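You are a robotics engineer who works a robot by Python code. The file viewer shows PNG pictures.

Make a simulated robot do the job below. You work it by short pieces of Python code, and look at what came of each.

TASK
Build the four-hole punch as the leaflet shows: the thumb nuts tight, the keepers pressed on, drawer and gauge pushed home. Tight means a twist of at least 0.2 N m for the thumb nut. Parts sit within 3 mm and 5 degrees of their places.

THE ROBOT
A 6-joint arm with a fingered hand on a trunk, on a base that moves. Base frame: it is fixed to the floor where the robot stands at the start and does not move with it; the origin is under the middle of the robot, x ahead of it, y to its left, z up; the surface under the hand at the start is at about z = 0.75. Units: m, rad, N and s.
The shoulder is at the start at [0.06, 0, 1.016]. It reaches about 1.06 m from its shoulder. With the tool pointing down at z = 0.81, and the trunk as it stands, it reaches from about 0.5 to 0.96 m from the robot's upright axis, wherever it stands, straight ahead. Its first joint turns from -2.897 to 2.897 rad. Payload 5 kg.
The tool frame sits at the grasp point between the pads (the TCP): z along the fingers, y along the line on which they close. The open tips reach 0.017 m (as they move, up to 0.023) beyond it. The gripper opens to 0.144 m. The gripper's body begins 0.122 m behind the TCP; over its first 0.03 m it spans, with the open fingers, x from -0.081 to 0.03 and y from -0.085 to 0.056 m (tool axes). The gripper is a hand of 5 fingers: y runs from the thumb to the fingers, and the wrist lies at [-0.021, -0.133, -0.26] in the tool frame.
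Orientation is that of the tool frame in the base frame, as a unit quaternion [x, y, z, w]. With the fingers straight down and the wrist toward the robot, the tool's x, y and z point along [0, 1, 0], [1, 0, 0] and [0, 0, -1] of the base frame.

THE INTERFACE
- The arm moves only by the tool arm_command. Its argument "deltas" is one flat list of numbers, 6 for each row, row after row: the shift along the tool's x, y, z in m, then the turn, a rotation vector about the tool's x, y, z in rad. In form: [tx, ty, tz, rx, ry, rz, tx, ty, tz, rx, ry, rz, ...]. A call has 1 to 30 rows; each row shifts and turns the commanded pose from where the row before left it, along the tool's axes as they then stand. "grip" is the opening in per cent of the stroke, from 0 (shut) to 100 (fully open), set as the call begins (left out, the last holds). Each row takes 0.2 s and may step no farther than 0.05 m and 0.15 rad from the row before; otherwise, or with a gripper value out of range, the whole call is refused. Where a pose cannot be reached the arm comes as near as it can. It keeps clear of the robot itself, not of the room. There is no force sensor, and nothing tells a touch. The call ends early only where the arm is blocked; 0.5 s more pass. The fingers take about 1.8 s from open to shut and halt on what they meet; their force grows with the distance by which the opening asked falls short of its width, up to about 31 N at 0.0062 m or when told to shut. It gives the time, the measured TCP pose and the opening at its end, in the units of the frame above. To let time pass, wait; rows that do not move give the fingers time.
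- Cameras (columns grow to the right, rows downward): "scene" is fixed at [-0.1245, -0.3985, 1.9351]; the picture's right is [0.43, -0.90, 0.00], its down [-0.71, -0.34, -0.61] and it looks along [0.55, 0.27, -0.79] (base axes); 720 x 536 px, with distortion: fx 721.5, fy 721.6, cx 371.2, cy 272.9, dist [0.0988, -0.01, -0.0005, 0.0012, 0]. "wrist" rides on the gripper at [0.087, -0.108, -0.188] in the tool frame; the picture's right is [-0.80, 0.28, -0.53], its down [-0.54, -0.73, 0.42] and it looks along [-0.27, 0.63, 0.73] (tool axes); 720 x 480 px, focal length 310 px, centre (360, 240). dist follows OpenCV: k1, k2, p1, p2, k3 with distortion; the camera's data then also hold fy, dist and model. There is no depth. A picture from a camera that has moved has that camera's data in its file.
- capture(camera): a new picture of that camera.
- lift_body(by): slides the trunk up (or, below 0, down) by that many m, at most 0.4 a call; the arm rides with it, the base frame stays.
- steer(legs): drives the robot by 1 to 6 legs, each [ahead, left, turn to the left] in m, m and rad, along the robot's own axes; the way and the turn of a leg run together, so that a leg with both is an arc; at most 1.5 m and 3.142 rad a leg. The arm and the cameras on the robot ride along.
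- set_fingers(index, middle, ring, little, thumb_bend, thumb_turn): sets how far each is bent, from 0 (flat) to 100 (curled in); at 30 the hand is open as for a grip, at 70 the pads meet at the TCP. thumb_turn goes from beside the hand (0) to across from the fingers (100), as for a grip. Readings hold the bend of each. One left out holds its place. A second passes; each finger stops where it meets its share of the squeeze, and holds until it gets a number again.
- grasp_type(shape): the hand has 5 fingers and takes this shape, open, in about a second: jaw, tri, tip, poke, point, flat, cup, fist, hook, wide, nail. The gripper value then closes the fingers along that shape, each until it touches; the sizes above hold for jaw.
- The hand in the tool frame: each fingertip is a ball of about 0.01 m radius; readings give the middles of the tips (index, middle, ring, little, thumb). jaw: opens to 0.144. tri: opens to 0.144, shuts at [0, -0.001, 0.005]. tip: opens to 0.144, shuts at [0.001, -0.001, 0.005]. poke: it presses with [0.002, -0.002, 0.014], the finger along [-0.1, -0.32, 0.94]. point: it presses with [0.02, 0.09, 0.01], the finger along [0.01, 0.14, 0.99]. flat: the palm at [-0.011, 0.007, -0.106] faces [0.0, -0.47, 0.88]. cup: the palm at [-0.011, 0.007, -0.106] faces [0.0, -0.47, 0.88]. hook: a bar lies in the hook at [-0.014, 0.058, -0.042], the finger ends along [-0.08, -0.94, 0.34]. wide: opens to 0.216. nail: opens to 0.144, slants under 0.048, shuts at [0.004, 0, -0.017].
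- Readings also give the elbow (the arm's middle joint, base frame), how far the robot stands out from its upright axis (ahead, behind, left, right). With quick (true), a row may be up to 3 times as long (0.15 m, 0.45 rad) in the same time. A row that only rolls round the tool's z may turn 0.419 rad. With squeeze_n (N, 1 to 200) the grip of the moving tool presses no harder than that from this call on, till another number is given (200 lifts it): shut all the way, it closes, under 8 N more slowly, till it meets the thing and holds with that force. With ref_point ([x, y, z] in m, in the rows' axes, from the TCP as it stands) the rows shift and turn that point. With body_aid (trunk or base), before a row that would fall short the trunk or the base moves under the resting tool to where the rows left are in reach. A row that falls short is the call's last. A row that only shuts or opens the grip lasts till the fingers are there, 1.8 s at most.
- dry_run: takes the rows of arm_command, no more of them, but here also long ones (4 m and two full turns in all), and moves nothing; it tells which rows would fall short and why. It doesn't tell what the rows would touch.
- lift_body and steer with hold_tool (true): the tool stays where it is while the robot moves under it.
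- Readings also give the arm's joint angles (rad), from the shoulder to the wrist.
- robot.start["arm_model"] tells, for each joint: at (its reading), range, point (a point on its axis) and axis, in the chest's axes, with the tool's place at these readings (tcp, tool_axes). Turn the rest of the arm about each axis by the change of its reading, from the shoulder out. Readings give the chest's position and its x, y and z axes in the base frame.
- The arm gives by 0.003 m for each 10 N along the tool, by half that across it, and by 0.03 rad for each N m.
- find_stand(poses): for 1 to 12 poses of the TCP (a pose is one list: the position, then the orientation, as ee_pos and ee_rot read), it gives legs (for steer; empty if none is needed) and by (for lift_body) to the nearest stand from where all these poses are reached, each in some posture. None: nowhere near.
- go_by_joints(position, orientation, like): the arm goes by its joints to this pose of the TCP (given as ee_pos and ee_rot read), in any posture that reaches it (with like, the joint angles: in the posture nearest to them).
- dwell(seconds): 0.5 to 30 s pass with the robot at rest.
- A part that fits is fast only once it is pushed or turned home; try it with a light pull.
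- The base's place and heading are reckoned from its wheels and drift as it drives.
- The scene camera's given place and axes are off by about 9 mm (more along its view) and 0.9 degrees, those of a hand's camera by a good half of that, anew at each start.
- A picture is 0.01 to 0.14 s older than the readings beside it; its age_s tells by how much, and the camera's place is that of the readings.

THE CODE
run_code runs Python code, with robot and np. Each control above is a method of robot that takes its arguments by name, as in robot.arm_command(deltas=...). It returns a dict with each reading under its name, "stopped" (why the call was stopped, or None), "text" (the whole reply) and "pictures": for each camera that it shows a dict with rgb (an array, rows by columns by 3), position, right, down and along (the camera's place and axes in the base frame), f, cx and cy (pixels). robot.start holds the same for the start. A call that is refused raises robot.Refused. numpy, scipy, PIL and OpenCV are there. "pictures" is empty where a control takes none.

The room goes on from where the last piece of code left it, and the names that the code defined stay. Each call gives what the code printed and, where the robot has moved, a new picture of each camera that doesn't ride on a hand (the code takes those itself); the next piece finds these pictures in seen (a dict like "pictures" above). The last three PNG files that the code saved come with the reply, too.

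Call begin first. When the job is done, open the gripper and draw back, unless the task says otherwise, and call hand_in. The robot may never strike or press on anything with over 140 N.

Request:
begin()

```text
The code runs in /workdir/runs/start0.
t: 0.0
ee_pos: [0.4054, -0.2089, 1.074]
ee_rot: [0.708, 0.706, 0.0, 0.0]
gripper_width: 0.1435
shape: jaw
bend: [30.0, 30.0, 30.0, 30.0, 30.0, 97.0]
fingertips: [[0.0093, 0.0811, 0.0056], [-0.0158, 0.0821, 0.0062], [-0.0384, 0.0836, 0.0005], [-0.0615, 0.0788, -0.0263], [-0.0003, -0.0826, 0.0028]]
joint angles: [0.826, -0.394, 0.0, 2.115, 0.216, 1.197, -1.349]
elbow: [-0.0082, 0.0724, 1.357]
trunk travel left (down, up): [-0.425, 0.165]
robot x, y, heading: [-0.0019, -0.0009, 0.007]
stands out: [0.513, 0.319, 0.319, 0.319]
chest position: [-0.0005, -0.0004, 1.0156]
chest axes: [[1.0, 0.0, -0.0001], [0.0, 1.0, 0.0], [0.0001, 0.0, 1.0]]
at 0 s; pictures: scene
```

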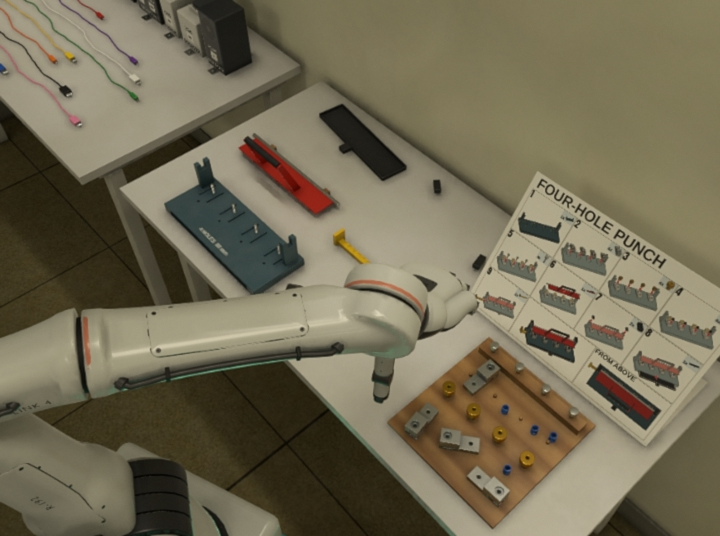

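```python
from PIL import Image
import cv2, os
print({k:v for k,v in robot.start.items() if k not in('pictures','text')})
r=robot.capture(camera='wrist')
print(r.keys())
for k,v in r['pictures'].items():
    print(k,{a:b for a,b in v.items() if a!='rgb'})
Image.fromarray(r['pictures']['wrist']['rgb']).save('w.png')
s=robot.start['pictures']['scene']
print({a:b for a,b in s.items() if a!='rgb'})
Image.fromarray(s['rgb']).crop((460,160,720,460)).resize((1040,1200),Image.LANCZOS).save('leaf.png')
```

```text
{'stopped': None, 't': 0.0, 'ee_pos': [0.4054, -0.2089, 1.074], 'ee_rot': [0.708, 0.706, 0.0, 0.0], 'gripper_width': 0.1435, 'shape': 'jaw', 'bend': [30.0, 30.0, 30.0, 30.0, 30.0, 97.0], 'fingertips': [[0.0093, 0.0811, 0.0056], [-0.0158, 0.0821, 0.0062], [-0.0384, 0.0836, 0.0005], [-0.0615, 0.0788, -0.0263], [-0.0003, -0.0826, 0.0028]], 'joint angles': [0.826, -0.394, 0.0, 2.115, 0.216, 1.197, -1.349], 'elbow': [-0.0082, 0.0724, 1.357], 'trunk travel left (down, up)': [-0.425, 0.165], 'robot x, y, heading': [-0.0019, -0.0009, 0.007], 'stands out': [0.513, 0.319, 0.319, 0.319], 'chest position': [-0.0005, -0.0004, 1.0156], 'chest axes': [[1.0, 0.0, -0.0001], [0.0, 1.0, 0.0], [0.0001, 0.0, 1.0]], 'arm_model': {'at': [0.82554, -0.39392, 0.0, 2.11604, 0.21642, 1.19642, -1.34896], 'range': [[-2.86234, 2.86234], [-1.46608, 2.05949], [0.0, 0.0], [0.03491, 2.56563], [-2.86234, 2.86234], [-2.86234, 2.86234], [-3.00197, 3.00197]], 'point': [[0.0599, 0.0, -0.1714], [0.0599, 0.0, 0.0002], [0.0323, 0.0299, 0.0982], [-0.0077, 0.0731, 0.3419], [0.0844, -0.0266, 0.3608], [0.2714, -0.2293, 0.3188], [0.3135, -0.2293, 0.2628]], 'axis': [[0.0001, 0.0, -1.0], [0.7349, 0.6782, 0.0001], [0.0, 0.0, 0.0], [0.7349, 0.6782, 0.0001], [0.6705, -0.7265, -0.1508], [0.9758, 0.1896, 0.1085], [0.6016,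 -0.0008, -0.7988]], 'slides': [False, False, False, False, False, False, False], 'tcp': [0.4047, -0.2082, 0.0585], 'tool_axes': [[0.001, 1.0, -0.0003], [1.0, -0.001, -0.0003], [-0.0003, -0.0003, -1.0]]}}
dict_keys(['stopped', 'text', 'taken', 'pictures'])
wrist {'position': array([ 0.2965, -0.1202,  1.2628]), 'right': array([ 0.2835, -0.796 ,  0.5347]), 'down': array([-0.7254, -0.5428, -0.4233]), 'along': array([ 0.6272, -0.2678, -0.7314]), 'f': 309.7, 'cx': 360.0, 'cy': 240.0, 'age_s': 0.045}
{'position': array([-0.1245, -0.3985,  1.9351]), 'right': array([ 0.4338, -0.901 ,  0.    ]), 'down': array([-0.7126, -0.3431, -0.612 ]), 'along': array([ 0.5514,  0.2655, -0.7909]), 'f': 721.5, 'cx': 371.2, 'cy': 272.9, 'fy': 721.6, 'dist': array([ 0.0988, -0.01  , -0.0005,  0.0012,  0.    ]), 'model': 'radial', 'age_s': 0.041}
at 0 s; pictures: w.png, leaf.png
```

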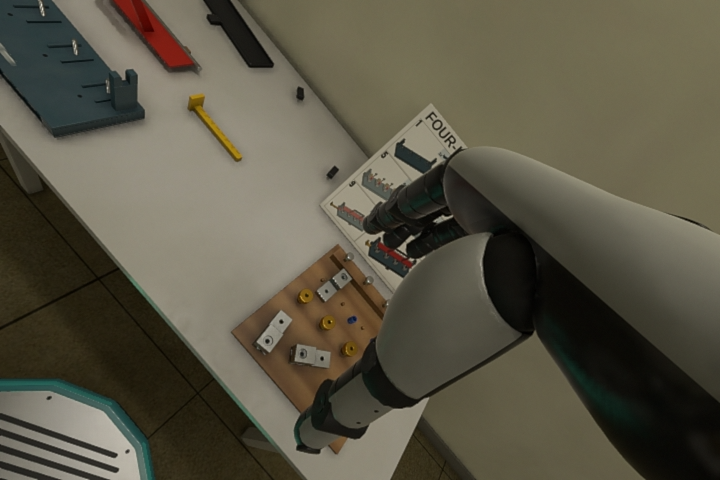

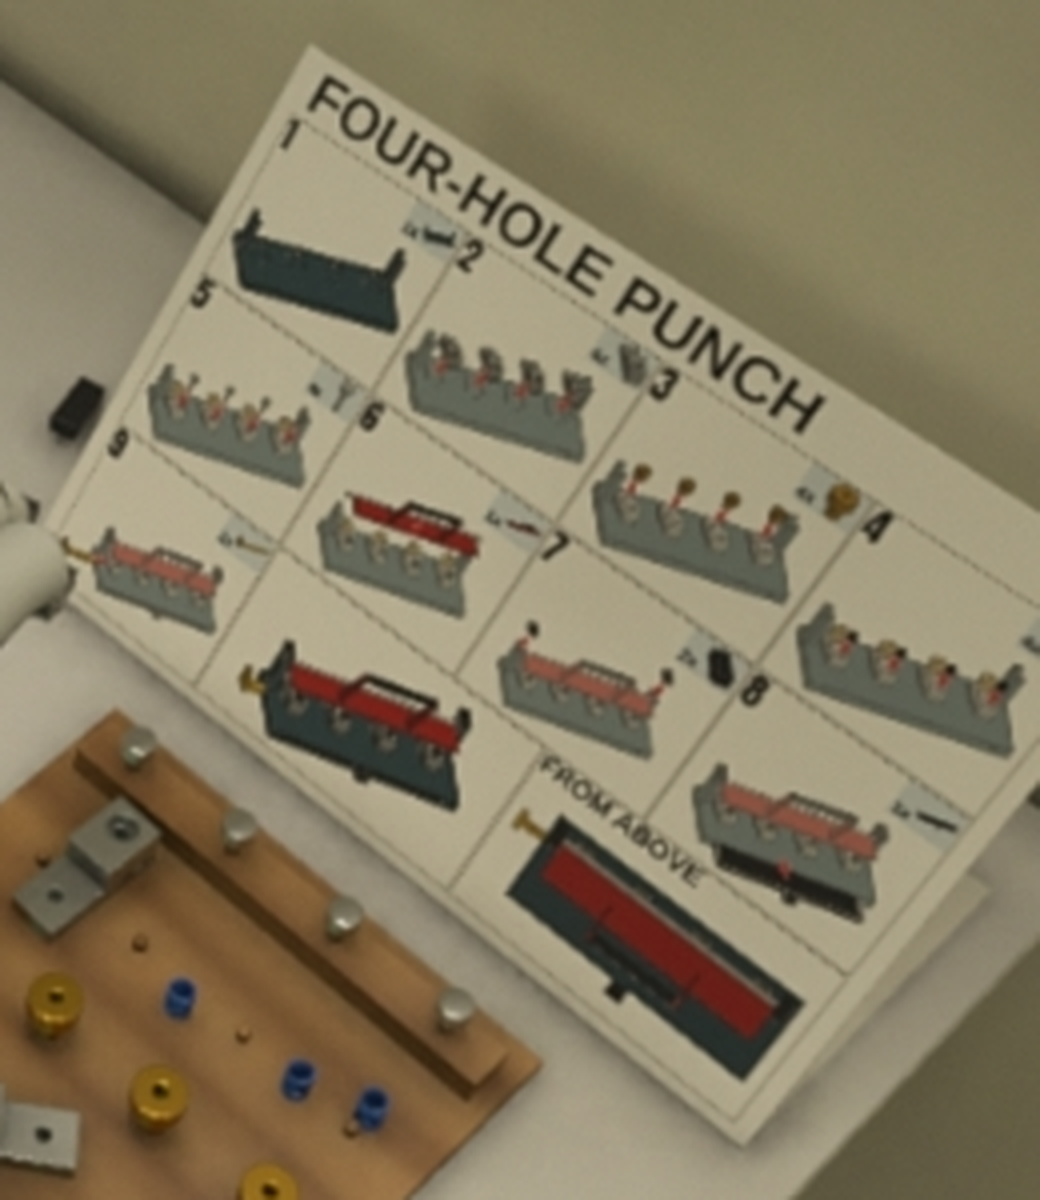

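```python
from scipy.spatial.transform import Rotation as Rot
import time
np.set_printoptions(precision=4,suppress=True,linewidth=160)
S0=robot.start['pictures']['scene']
def ray(p,u,v):
    if 'dist' in p:
        K=np.array([[p['f'],0,p['cx']],[0,p.get('fy',p['f']),p['cy']],[0,0,1.]])
        x,y=cv2.undistortPoints(np.array([[[u,v]]],float),K,np.array(p['dist'],float))[0,0]
    else:
        x=(u-p['cx'])/p['f']; y=(v-p['cy'])/p['f']
    d=np.array(p['along'])+x*np.array(p['right'])+y*np.array(p['down'])
    return np.array(p['position']),d/np.linalg.norm(d)
def onz(p,u,v,z):
    o,d=ray(p,u,v); return o+d*(z-o[2])/d[2]
def proj(p,P):
    P=np.atleast_2d(P)-p['position']
    c=np.stack([P@p['right'],P@p['down'],P@p['along']],1)
    x=c[:,0]/c[:,2]; y=c[:,1]/c[:,2]
    if 'dist' in p:
        k1,k2,p1,p2,k3=p['dist']; r2=x*x+y*y; f=1+k1*r2+k2*r2**2+k3*r2**3
        x,y=x*f+2*p1*x*y+p2*(r2+2*x*x), y*f+p1*(r2+2*y*y)+2*p2*x*y
    return np.stack([p['cx']+p['f']*x,p['cy']+p.get('fy',p['f'])*y],1)
def tri(obs):
    A=np.zeros((3,3));b=np.zeros(3)
    for p,u,v in obs:
        o,d=ray(p,u,v);M=np.eye(3)-np.outer(d,d);A+=M;b+=M@o
    X=np.linalg.solve(A,b)
    return X,[proj(p,X)[0]-(u,v) for p,u,v in obs]
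W0=r['pictures']['wrist']
for n,(u,v) in dict(baseFL=(165,208),baseFR=(251,293),baseBR=(304,264),lever=(285,178),drawer=(362,142),k1=(437,187),k2=(479,263),gauge=(340,238),trayFL=(388,423),trayFR=(492,526),trayBL=(490,337),trayBR=(596,427),leafBL=(473,309),leafBR=(645,445),tabFL=(120,188),tabBL=(323,82)).items():
    print(n,onz(S0,u,v,0.75))
print(tri([(S0,540,172),(W0,431,104)]))
print(tri([(S0,437,187),(W0,300,94)]))
print(tri([(S0,388,423),(W0,232,331)]))
Image.fromarray(S0['rgb']).crop((140,80,460,320)).resize((1280,960),Image.LANCZOS).save('a.png')
Image.fromarray(S0['rgb']).crop((380,330,610,536)).resize((1150,1030),Image.LANCZOS).save('b.png')
```

```text
baseFL [0.6672 0.4893 0.75  ]
baseFR [0.5495 0.1967 0.75  ]
baseBR [0.6619 0.1364 0.75  ]
lever [0.8646 0.2983 0.75  ]
drawer [1.0509 0.1921 0.75  ]
k1 [ 0.99   -0.0284  0.75  ]
k2 [ 0.8232 -0.1926  0.75  ]
gauge [0.7583 0.1012 0.75  ]
trayFL [ 0.4099 -0.1744  0.75  ]
trayFR [ 0.3205 -0.4005  0.75  ]
trayBL [ 0.6601 -0.276   0.75  ]
trayBR [ 0.5641 -0.506   0.75  ]
leafBL [ 0.7078 -0.2231  0.75  ]
leafBR [ 0.5682 -0.5888  0.75  ]
tabFL [0.6739 0.6148 0.75  ]
tabBL [1.2102 0.3827 0.75  ]
(array([ 0.8667, -0.2514,  1.015 ]), [array([-4.0556, -6.4036]), array([1.0729, 7.8334])])
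(array([ 0.9487, -0.0306,  0.8021]), [array([-4.6154, -4.2686]), array([3.0578, 5.8502])])
(array([ 0.4459, -0.1674,  0.69  ]), [array([ 4.1117, -3.0306]), array([-5.4571,  3.1514])])
at 0 s; pictures: a.png, b.png
```

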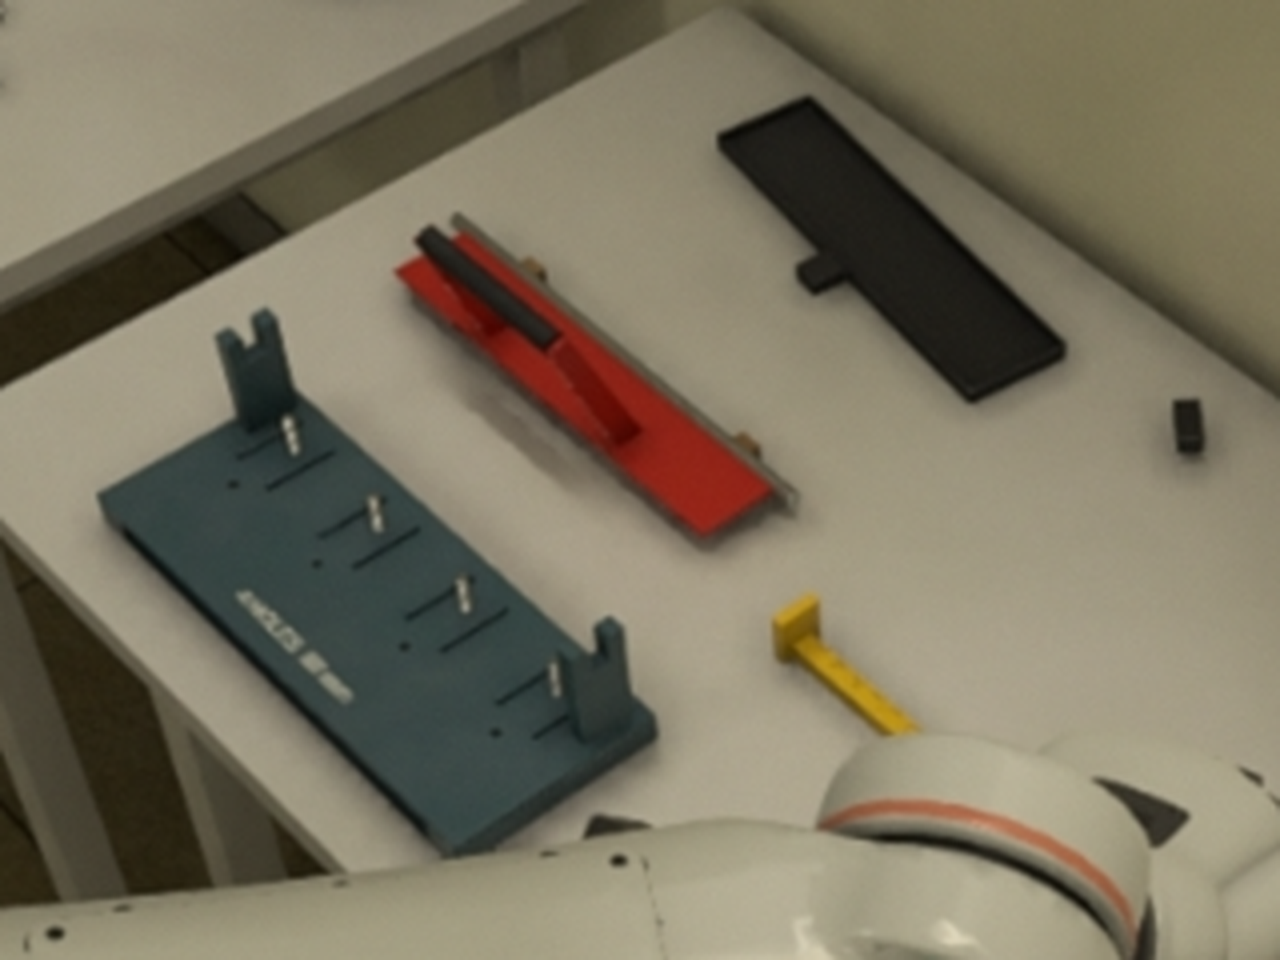

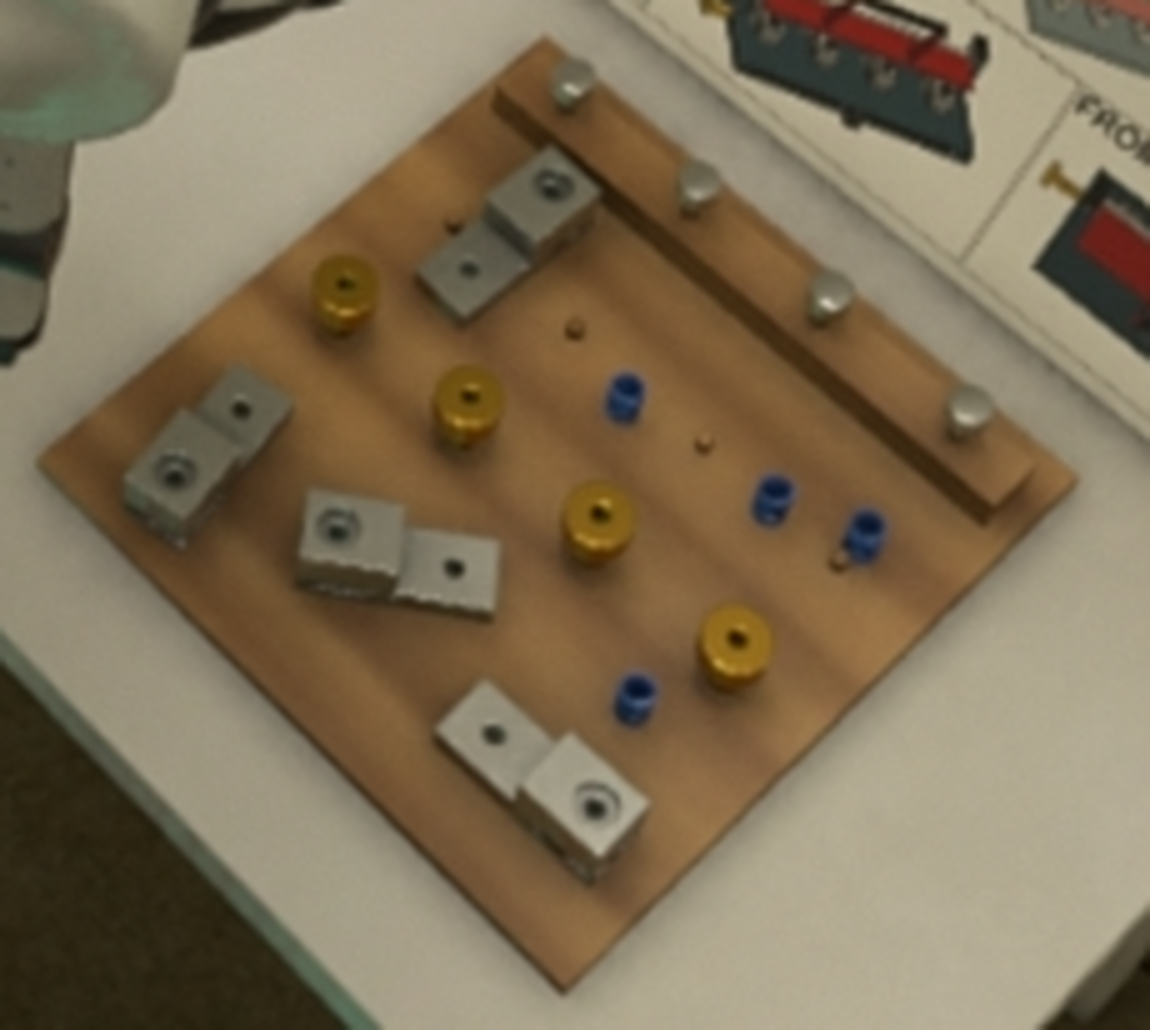

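```python
AM=robot.start['arm_model']
Q0=np.array(AM['at']);PT=np.array(AM['point']);AX=np.array(AM['axis']);RNG=np.array(AM['range'])
TCP0=np.array(AM['tcp']);TA0=np.array(AM['tool_axes']).T
JI=[0,1,3,4,5,6]
def fk(q,pts=False):
    R=np.eye(3);t=np.zeros(3);L=[]
    for i in JI:
        a=AX[i]/np.linalg.norm(AX[i]);Ri=Rot.from_rotvec(a*(q[i]-Q0[i])).as_matrix()
        L.append(R@PT[i]+t)
        t=R@(PT[i]-Ri@PT[i])+t;R=R@Ri
    if pts: return R@TCP0+t,R@TA0,L
    return R@TCP0+t,R@TA0
ST={}
def upd(r):
    for k,v in r.items():
        if k not in('pictures','text'): ST[k]=v
    return r
upd(robot.start)
def P(): return np.array(ST['ee_pos'])
def Rm(): return Rot.from_quat(ST['ee_rot']).as_matrix()
def chest(): return np.array(ST['chest position']),np.array(ST['chest axes']).T
from scipy.optimize import least_squares
def ik(p,R,q=None,ch=None):
    c,C=ch if ch is not None else chest()
    pl=C.T@(np.array(p)-c);Rl=C.T@R
    q=np.array(ST['joint angles'] if q is None else q,float)
    def f(x):
        qq=q.copy();qq[JI]=x;a,b=fk(qq)
        return np.r_[a-pl,0.3*Rot.from_matrix(b@Rl.T).as_rotvec()]
    x0=np.clip(q[JI],RNG[JI,0]+1e-3,RNG[JI,1]-1e-3)
    s=least_squares(f,x0,bounds=(RNG[JI,0],RNG[JI,1]))
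    qq=q.copy();qq[JI]=s.x
    return qq,np.linalg.norm(s.fun)
def Rz(a): return Rot.from_euler('z',a,degrees=True).as_matrix()
def Rx(a): return Rot.from_euler('x',a,degrees=True).as_matrix()
def Ry(a): return Rot.from_euler('y',a,degrees=True).as_matrix()
RD=np.array([[0,1,0],[1,0,0],[0,0,-1.]]).T
def down(yaw): return Rz(yaw)@RD
CAMP=Rm().T@(W0['position']-P()); CAMR=Rm().T@np.stack([W0['right'],W0['down'],W0['along']],1)
print(CAMP,CAMR)
def rows_between(p0,R0,p1,R1,step=0.04,rstep=0.12,n=None):
    rv=Rot.from_matrix(R0.T@R1).as_rotvec()
    if n is None: n=max(1,int(np.ceil(max(np.linalg.norm(p1-p0)/step,np.linalg.norm(rv)/rstep)-1e-9)))
    rows=[];R=R0
    for i in range(n):
        rows.append(np.r_[R.T@(p1-p0)/n,rv/n]);R=R@Rot.from_rotvec(rv/n).as_matrix()
    return rows
print(fk(np.array(ST['joint angles']),True))
for yaw in range(-180,181,30):
    print(yaw,ik([0.6,0.0,0.85],down(yaw)))
d=robot.dry_run(deltas=[0,0,0.02,0,0,0]);print(d)
```

```text
[ 0.0884 -0.1092 -0.1888] [[-0.7952 -0.5448 -0.266 ]
 [ 0.2858 -0.7239  0.628 ]
 [-0.5347  0.4233  0.7314]]
(array([ 0.4047, -0.2085,  0.059 ]), array([[ 0.0013,  1.    ,  0.    ],
       [ 1.    , -0.0013, -0.0009],
       [-0.0009,  0.    , -1.    ]]), [array([ 0.0599,  0.    , -0.1714]), array([ 0.0599, -0.    ,  0.0002]), array([-0.0077,  0.0732,  0.3419]), array([ 0.0844, -0.0266,  0.3609]), array([ 0.2713, -0.2294,  0.3193]), array([ 0.3134, -0.2294,  0.2633])])
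-180 (array([-0.032 ,  0.8008,  0.    ,  1.1701, -0.8135,  2.2884,  2.3388]), np.float64(8.040034423658736e-13))
-150 (array([-0.1316,  0.7286,  0.    ,  1.2928, -0.9743,  2.1381,  2.0469]), np.float64(2.763494406535564e-10))
-120 (array([-0.2115,  0.593 ,  0.    ,  1.517 , -1.0366,  1.8221,  1.8774]), np.float64(2.636279945523928e-15))
-90 (array([-0.252 ,  0.4278,  0.    ,  1.7762, -1.0838,  1.4351,  1.744 ]), np.float64(1.1713980647337616e-11))
-60 (array([-0.2271,  0.2642,  0.    ,  2.0139, -1.131 ,  1.0042,  1.589 ]), np.float64(1.469178468541216e-12))
-30 (array([-0.1169,  0.1442,  0.    ,  2.1736, -1.084 ,  0.5312,  1.298 ]), np.float64(2.2803804343934946e-11))
0 (array([ 0.0511,  0.1209,  0.    ,  2.2028,  0.1256,  0.2025, -0.2653]), np.float64(3.274709421835608e-15))
30 (array([ 0.192 ,  0.208 ,  0.    ,  2.0901,  0.7771,  0.597 , -1.6217]), np.float64(9.929509397799416e-09))
60 (array([ 0.2501,  0.3603,  0.    ,  1.8766,  0.5494,  1.0529, -2.1148]), np.float64(1.1126905239774933e-14))
90 (array([ 0.2324,  0.5288,  0.    ,  1.6196,  0.2388,  1.4775, -2.5329]), np.float64(3.1210652361262016e-14))
120 (array([ 0.1655,  0.6801,  0.    ,  1.3741, -0.1102,  1.8655, -2.9821]), np.float64(9.922389596941156e-10))
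150 (array([-0.0252,  0.6329,  0.    ,  1.4395, -0.3251,  1.7721, -3.002 ]), np.float64(0.09229794136841049))
180 (array([-0.032 ,  0.8008,  0.    ,  1.1701, -0.8135,  2.2884,  2.3388]), np.float64(7.873032111702626e-13))
{'stopped': None, 'text': 'every row is in reach\nfingertips at the last pose, as now bent (base frame): [[0.486, -0.199, 1.049], [0.487, -0.224, 1.048], [0.488, -0.247, 1.054], [0.485, -0.269, 1.08], [0.322, -0.208, 1.051]]', 'every row is in reach': '', 'fingertips at the last pose, as now bent (base frame)': [[0.486, -0.199, 1.049], [0.487, -0.224, 1.048], [0.488, -0.247, 1.054], [0.485, -0.269, 1.08], [0.322, -0.208, 1.051]], 'pictures': {}}
at 0 s; pictures: scene
```

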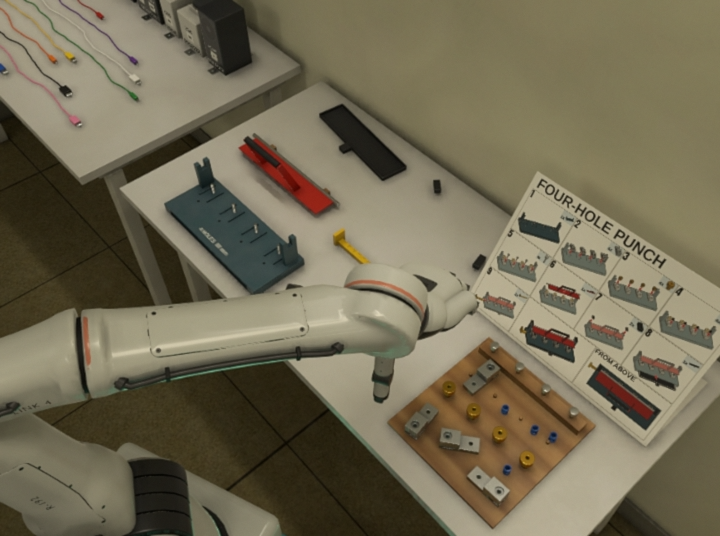

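```python
BL=onz(S0,473,309,0.75);BR=onz(S0,645,445,0.75)
ex=(BR-BL)/np.linalg.norm(BR-BL)
o,d=ray(S0,538,171); t=((BL-o)@ex)/(d@ex); TL=o+t*d
print(BL,BR,TL,np.linalg.norm(TL-BL),np.linalg.norm(BR-BL))
ey=(TL-BL)/np.linalg.norm(TL-BL); en=np.cross(ex,ey);print(ex,ey,en)
LEAF=dict(o=BL,ex=ex,ey=ey,n=en,w=np.linalg.norm(BR-BL),h=np.linalg.norm(TL-BL))
CMD={'p':P(),'R':Rm()}
def path_q(poses,q=None):
    q=np.array(ST['joint angles']) if q is None else q;out=[]
    for p,R in poses:
        q,e=ik(p,R,q);out.append((q,e))
    return out
def interp(p0,R0,p1,R1,n):
    rv=Rot.from_matrix(R0.T@R1).as_rotvec()
    return [(p0+(p1-p0)*(i+1)/n,R0@Rot.from_rotvec(rv*(i+1)/n).as_matrix()) for i in range(n)]
def check(p,R,n=10,p0=None,R0=None,q=None,verbose=True):
    p0=P() if p0 is None else p0;R0=Rm() if R0 is None else R0
    out=path_q(interp(p0,R0,np.array(p,float),R,n),q)
    qs=np.array([ST['joint angles'] if q is None else q]+[o[0] for o in out])
    if verbose: print('maxerr %.4f maxstep %.2f min|q5| %.2f'%(max(o[1] for o in out),np.abs(np.diff(qs,axis=0)).max(),np.abs(qs[:,5]).min()),qs[-1])
    return max(o[1] for o in out),qs
def send(rows,**kw):
    r=None
    for i in range(0,len(rows),30):
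        r=upd(robot.arm_command(deltas=[float(x) for row in rows[i:i+30] for x in row],**kw))
        if r['stopped']: print('STOPPED',r['stopped']);break
    return r
def cam_pose(pos,along,up):
    a=np.array(along,float);a/=np.linalg.norm(a);rt=np.cross(a,up);rt/=np.linalg.norm(rt);dn=np.cross(a,rt)
    R=np.stack([rt,dn,a],1)@CAMR.T
    u,_,vt=np.linalg.svd(R);R=u@vt
    return np.array(pos)-R@CAMP,R
ctr=BL+ex*0.195+ey*0.14
for roll in (0,20,40,60,-20):
    up=Rot.from_rotvec(-en*np.radians(roll)).apply(ey)
    p,R=cam_pose(ctr+en*0.33+ex*0.1,-en,up);print(roll,p,R[:,2],R[:,1]);check(p,R)
```

```text
[ 0.7078 -0.2231  0.75  ] [ 0.5682 -0.5888  0.75  ] [ 0.8162 -0.2645  1.0514] 0.3230291744802275 0.3914619450386066
[-0.3565 -0.9343  0.    ] [ 0.3358 -0.1281  0.9332] [-0.8719  0.3327  0.3594]
0 [ 0.5459 -0.4776  0.8707] [ 0.6861  0.3105 -0.6579] [ 0.6886 -0.5687  0.4498]
maxerr 0.0000 maxstep 0.16 min|q5| 1.05 [ 1.1702  0.6852  0.      1.781   1.4579  1.2484 -2.1326]
20 [ 0.5528 -0.4623  0.8733] [ 0.7962  0.3889 -0.4634] [ 0.559  -0.7658  0.3179]
maxerr 0.0000 maxstep 0.18 min|q5| 1.08 [ 1.1579  0.7115  0.      1.8597  1.5967  1.3211 -1.9829]
40 [ 0.5609 -0.4495  0.8811] [ 0.8872  0.3911 -0.2447] [ 0.428  -0.8957  0.1203]
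maxerr 0.0000 maxstep 0.19 min|q5| 1.11 [ 1.1221  0.7194  0.      1.9507  1.7537  1.3795 -1.8156]
60 [ 0.5692 -0.4408  0.8932] [ 0.9481  0.3168 -0.0282] [ 0.3114 -0.9428 -0.1189]
maxerr 0.0000 maxstep 0.20 min|q5| 1.14 [ 1.0621  0.7059  0.      2.044   1.9306  1.4138 -1.6156]
-20 [ 0.5409 -0.4937  0.8737] [ 0.5702  0.1652 -0.8047] [ 0.8012 -0.3282  0.5003]
maxerr 0.0000 maxstep 0.14 min|q5| 1.01 [ 1.1611  0.6432  0.      1.7236  1.3378  1.1632 -2.2769]
at 0 s; pictures: none, as the robot has not moved
```

```python
def goto(p,R=None,step=0.04,rstep=0.12,n=None,base='meas',**kw):
    p=np.array(p,float);R=CMD['R'] if R is None else R
    p0,R0=(P(),Rm()) if base=='meas' else (CMD['p'],CMD['R'])
    r=send(rows_between(p0,R0,p,R,step,rstep,n),**kw)
    CMD['p']=p;CMD['R']=R
    e=P()-p;a=np.degrees(Rot.from_matrix(Rm()@R.T).as_rotvec())
    print('t %.1f at'%ST['t'],P(),'err mm',np.round(e*1e3,1),'deg',np.round(a,2),'w',ST['gripper_width'])
    return r
PICS={}
def cap(name=None,cam='wrist'):
    p=robot.capture(camera=cam)['pictures'][cam]
    p['P']=P();p['R']=Rm();p['st']=dict(ST)
    if name: PICS[name]=p
    return p
def save(p,fn,box=None,s=2):
    im=Image.fromarray(p['rgb'] if isinstance(p,dict) else p)
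    if box: im=im.crop(box)
    im.resize((int(im.width*s),int(im.height*s)),Image.LANCZOS).save(fn)
p,R=cam_pose(ctr+en*0.31+ex*0.08+ey*0.08,-en-0.15*ey,ey);print(p);check(p,R)
r=goto(p,R)
print(r['text']);print(r['pictures'].keys())
w=cap('l1');save(w,'w.png')
```

```text
[ 0.5774 -0.4683  0.9104]
maxerr 0.0000 maxstep 0.13 min|q5| 1.01 [ 1.0891  0.5824  0.      1.7198  1.3413  1.0429 -1.7648]
t 2.5 at [ 0.5763 -0.4677  0.9109] err mm [-1.1  0.6  0.5] deg [0.18 0.2  0.09] w 0.1438
t: 2.5
ee_pos: [0.5763, -0.4677, 0.9109]
ee_rot: [0.812, 0.453, 0.367, -0.011]
gripper_width: 0.1438
shape: jaw
bend: [30.0, 30.0, 30.0, 30.0, 30.0, 97.0]
fingertips: [[0.0093, 0.0811, 0.0056], [-0.0158, 0.0821, 0.0062], [-0.0384, 0.0836, 0.0005], [-0.0606, 0.0799, -0.0273], [-0.0003, -0.0826, 0.0028]]
joint angles: [1.091, 0.578, 0.0, 1.724, 1.335, 1.047, -1.763]
elbow: [0.165, -0.2002, 1.2892]
joints allow a turn about the tool's z of: [0.524, -1.396]
trunk travel left (down, up): [-0.425, 0.165]
robot x, y, heading: [-0.0019, -0.0009, 0.007]
stands out: [0.66, 0.319, 0.319, 0.593]
chest position: [0.0013, -0.0011, 1.016]
chest axes: [[1.0, 0.0, -0.0005], [0.0, 1.0, 0.0011], [0.0005, -0.0011, 1.0]]
dict_keys([])
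at 2 s; pictures: scene, w.png
```

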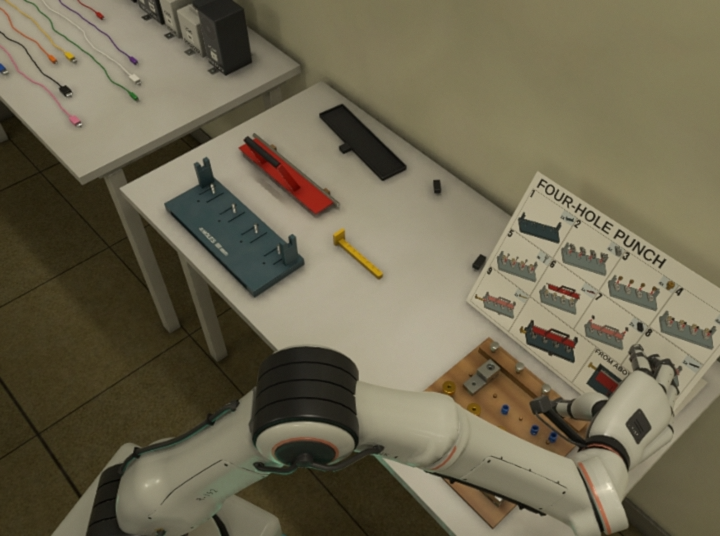

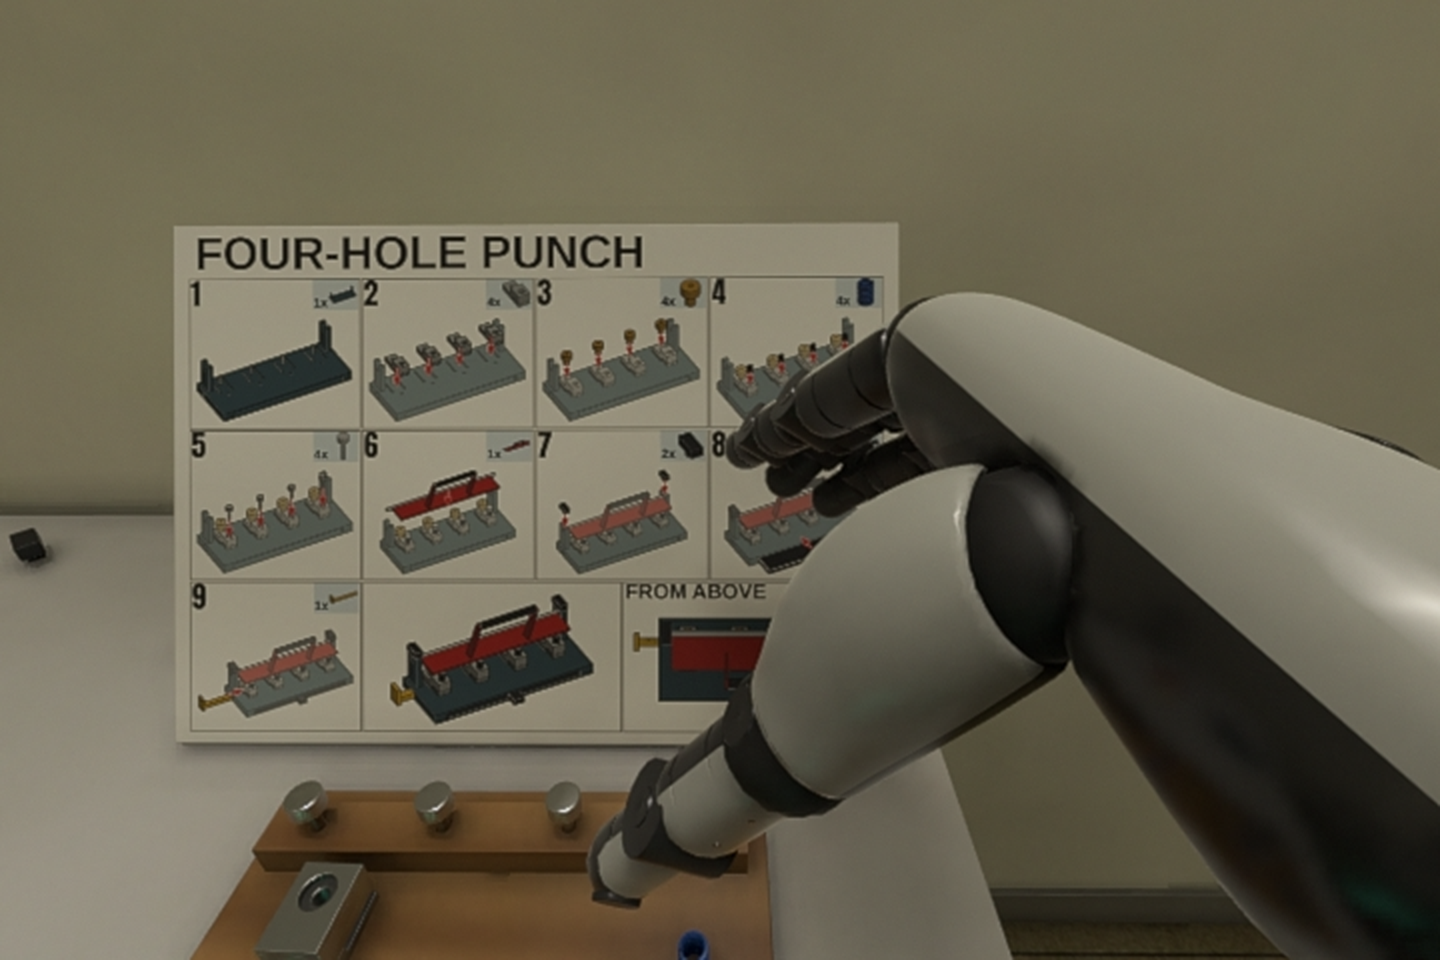

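```python
upd(robot.grasp_type(shape='fist'))
w=cap('l2');save(w,'w.png',(80,105,460,380),4)
for a,b in [((538,171),(87,113)),((645,445),None)]:
    if b: print(tri([(S0,*a),(w,*b),(W0,431,104)]))
print(tri([(S0,467,303),(w,88,371),(W0,320,205)]))
print(tri([(S0,493.5,347),(w,153,401),(W0,349,257)]))
save(w,'w2.png')
```

```text
(array([ 0.8667, -0.251 ,  1.0166]), [array([-2.0919, -6.1233]), array([-3.2984,  1.7277]), array([1.534, 7.066])])
(array([ 0.7331, -0.1986,  0.7586]), [array([ -0.5141, -10.1271]), array([-1.8276,  8.2799]), array([1.0785, 6.6301])])
(array([ 0.6385, -0.2883,  0.7891]), [array([  1.4681, -10.0999]), array([-0.2694, 11.2683]), array([-0.5093,  5.333 ])])
at 4 s; pictures: scene, w.png, w2.png
```

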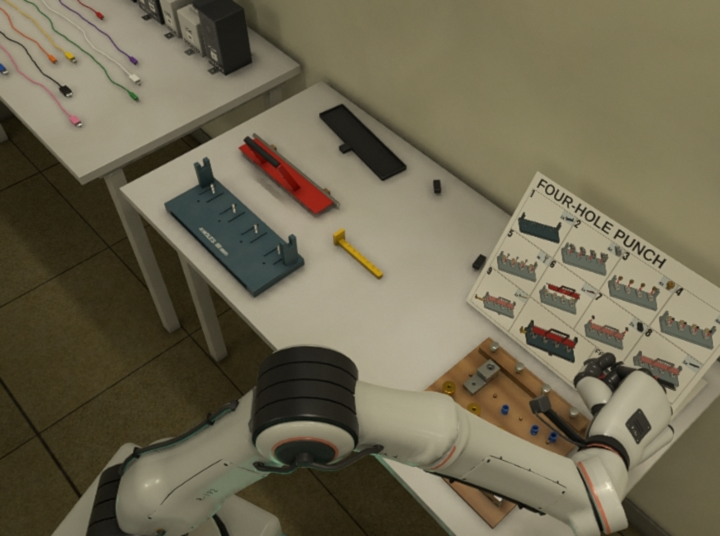

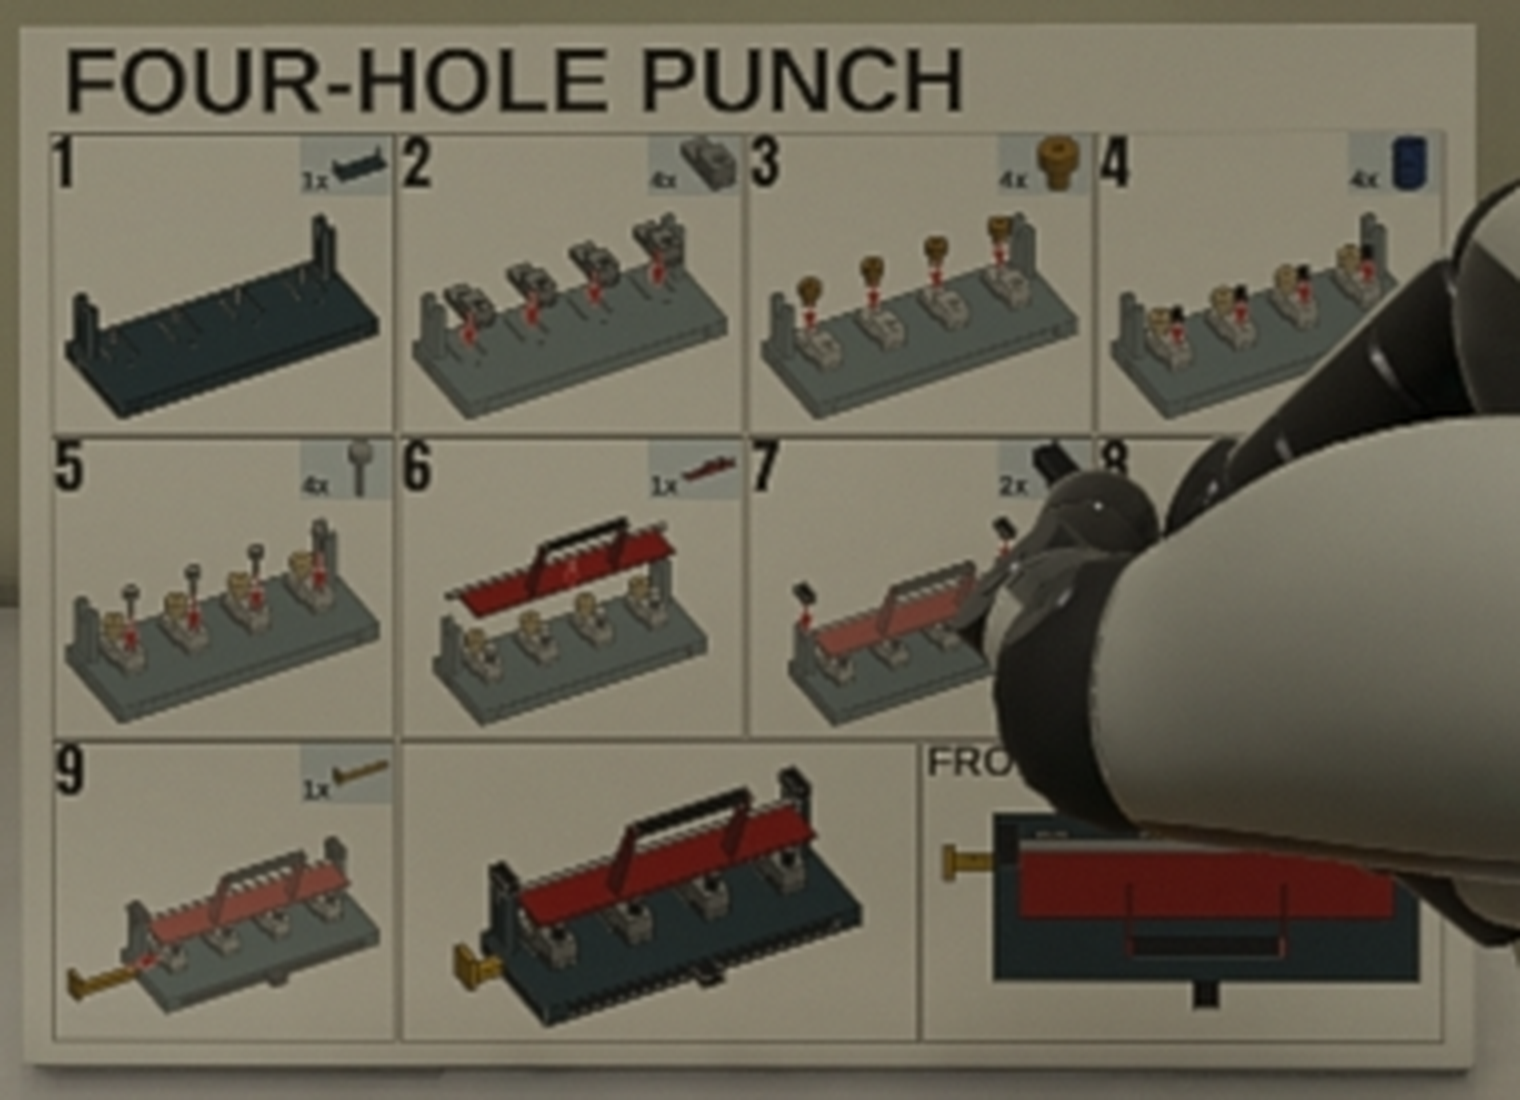

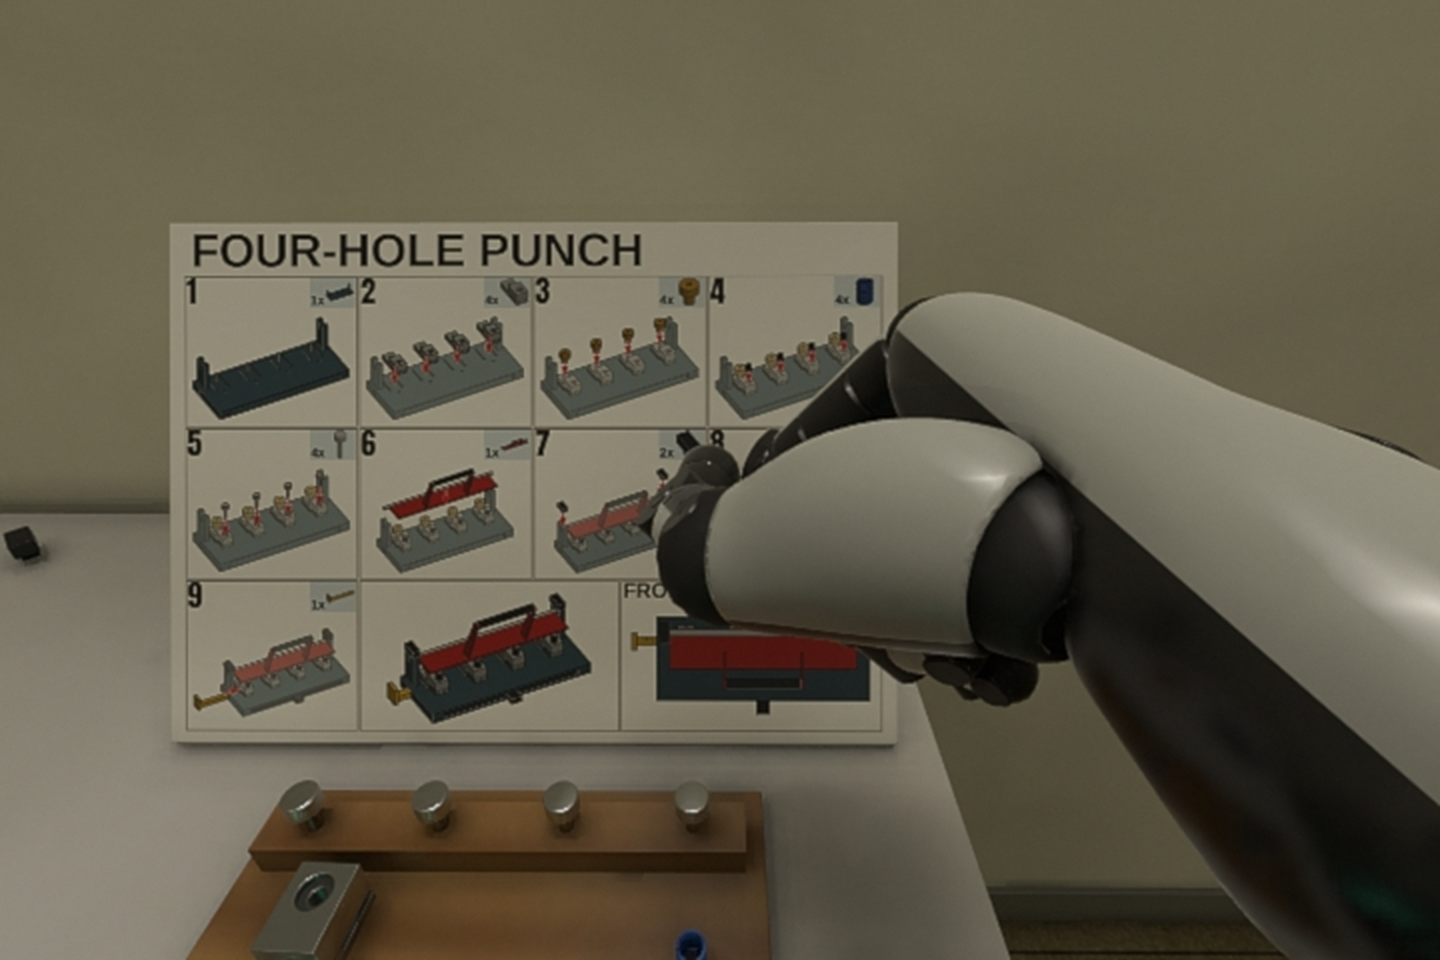

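```python
BL=np.array([0.733,-0.199,0.755]);TL=np.array([0.867,-0.251,1.016])
ey=(TL-BL);ey-=ex*(ey@ex);ey/=np.linalg.norm(ey);en=np.cross(ex,ey);print(ey,en)
import itertools
def boxpts(a,b): return np.array(list(itertools.product(*zip(a,b))))
FIST=np.vstack([boxpts([-0.082,-0.074,-0.184],[0.04,0.058,-0.017]),boxpts(CAMP-0.03,CAMP+0.03),boxpts(np.array([-0.021,-0.133,-0.26])-0.05,np.array([-0.021,-0.133,-0.26])+0.05)])
def rectify(p,o,e1,e2,w,h,s):
    U,V=np.meshgrid(np.arange(int(w*s))/s,np.arange(int(h*s))/s)
    X=o+U[...,None]*e1+V[...,None]*e2
    uv=proj(p,X.reshape(-1,3)).reshape(U.shape+(2,)).astype(np.float32)
    return cv2.remap(p['rgb'],uv[...,0],uv[...,1],cv2.INTER_CUBIC)
cands={}
for nm,(a,b) in dict(A=(0.12,0.20),B=(0.30,0.20),C=(0.30,0.08),D=(0.14,0.08)).items():
  for yaw,pit in [(35,0),(35,-10),(30,-20)]:
    al=-en*np.cos(np.radians(yaw))+ex*np.sin(np.radians(yaw)); al=al*np.cos(np.radians(pit))-ey*np.sin(np.radians(pit))*-1
    p,R=cam_pose(BL+ex*a+ey*b+en*0.23,al,ey)
    X=p+FIST@R.T
    print(nm,yaw,pit,p,'clear leaf %.3f minz %.3f'%(((X-BL)@en).min(),X[:,2].min()),end=' ');check(p,R)
    cands[nm,yaw,pit]=(p,R)
```

```text
[ 0.4507 -0.172   0.876 ] [-0.8184  0.3123  0.4824]
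A 35 0 [ 0.6768 -0.4478  0.9074] clear leaf 0.027 minz 0.857 maxerr 0.0279 maxstep 0.26 min|q5| 0.49 [ 0.7164  0.463   0.      1.911   2.8623  0.5024 -2.7192]
A 35 -10 [ 0.6535 -0.4315  0.8778] clear leaf 0.027 minz 0.840 maxerr 0.0318 maxstep 0.33 min|q5| 0.26 [ 0.7174  0.4381  0.      1.9063  2.8623  0.2575 -2.5349]
A 30 -20 [ 0.6413 -0.3997  0.8486] clear leaf 0.023 minz 0.825 maxerr 0.0100 maxstep 0.40 min|q5| 0.03 [ 0.671   0.4373  0.      1.89    2.8623  0.0307 -2.353 ]
B 35 0 [ 0.6126 -0.6159  0.9074] clear leaf 0.027 minz 0.857 maxerr 0.0000 maxstep 0.20 min|q5| 0.42 [ 0.9499  0.6258  0.      1.6361  2.4652  0.4218 -2.3865]
B 35 -10 [ 0.5894 -0.5997  0.8778] clear leaf 0.027 minz 0.840 maxerr 0.0000 maxstep 0.22 min|q5| 0.23 [ 0.9454  0.6015  0.      1.6495  2.2643  0.228  -2.0471]
B 30 -20 [ 0.5771 -0.5679  0.8486] clear leaf 0.023 minz 0.825 maxerr 0.0000 maxstep 0.23 min|q5| 0.23 [ 0.9488  0.6088  0.      1.6173  1.103   0.2329 -0.8734]
C 35 0 [ 0.5586 -0.5953  0.8023] clear leaf 0.027 minz 0.752 maxerr 0.0000 maxstep 0.14 min|q5| 0.71 [ 1.01    0.7236  0.      1.8009  2.5153  0.7143 -2.6581]
C 35 -10 [ 0.5353 -0.579   0.7726] clear leaf 0.027 minz 0.735 maxerr 0.0000 maxstep 0.18 min|q5| 0.51 [ 1.0056  0.6959  0.      1.8203  2.5381  0.508  -2.5259]
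C 30 -20 [ 0.523  -0.5472  0.7435] clear leaf 0.023 minz 0.720 maxerr 0.0000 maxstep 0.15 min|q5| 0.33 [ 1.0085  0.6957  0.      1.7954  2.1301  0.3323 -2.0199]
D 35 0 [ 0.6156 -0.4458  0.8023] clear leaf 0.027 minz 0.752 maxerr 0.0097 maxstep 0.19 min|q5| 0.73 [ 0.7516  0.5966  0.      2.0667  2.8623  0.8454 -2.922 ]
D 35 -10 [ 0.5923 -0.4295  0.7726] clear leaf 0.027 minz 0.735 maxerr 0.0204 maxstep 0.22 min|q5| 0.58 [ 0.774   0.5709  0.      2.079   2.8623  0.636  -2.7725]
D 30 -20 [ 0.5801 -0.3977  0.7435] clear leaf 0.023 minz 0.720 maxerr 0.0079 maxstep 0.26 min|q5| 0.38 [ 0.7468  0.5599  0.      2.058   2.8623  0.38   -2.5888]
at 4 s; pictures: none, as the robot has not moved
```

```python
def settle(n=2,**kw): return send([np.zeros(6)]*n,**kw)
def leafview(a,b,yaw,d,name):
    al=-en*np.cos(np.radians(yaw))+ex*np.sin(np.radians(yaw))
    p,R=cam_pose(BL+ex*a+ey*b+en*d,al,ey)
    X=p+FIST@R.T
    e,_=check(p,R);print('clear',((X-BL)@en).min(),X[:,2].min())
    assert e<0.002 and ((X-BL)@en).min()>0.02 and X[:,2].min()>0.825
    goto(p,R);settle();w=cap(name)
    save(rectify(w,BL+ey*0.31-ex*0.01,ex,-ey,0.43,0.32,3500),name+'.png',s=1)
leafview(0.32,0.19,33,0.24,'l3')
```

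```text
maxerr 0.0000 maxstep 0.16 min|q5| 0.46 [ 0.994   0.6439  0.      1.6205  2.2762  0.4625 -2.2447]
clear 0.03274350712215357 0.8504726962822635
t 6.3 at [ 0.599  -0.6226  0.9018] err mm [0.1 2.4 0.5] deg [-0.1  -0.35 -0.11] w 0.0002
at 7 s; pictures: scene, l3.png
```

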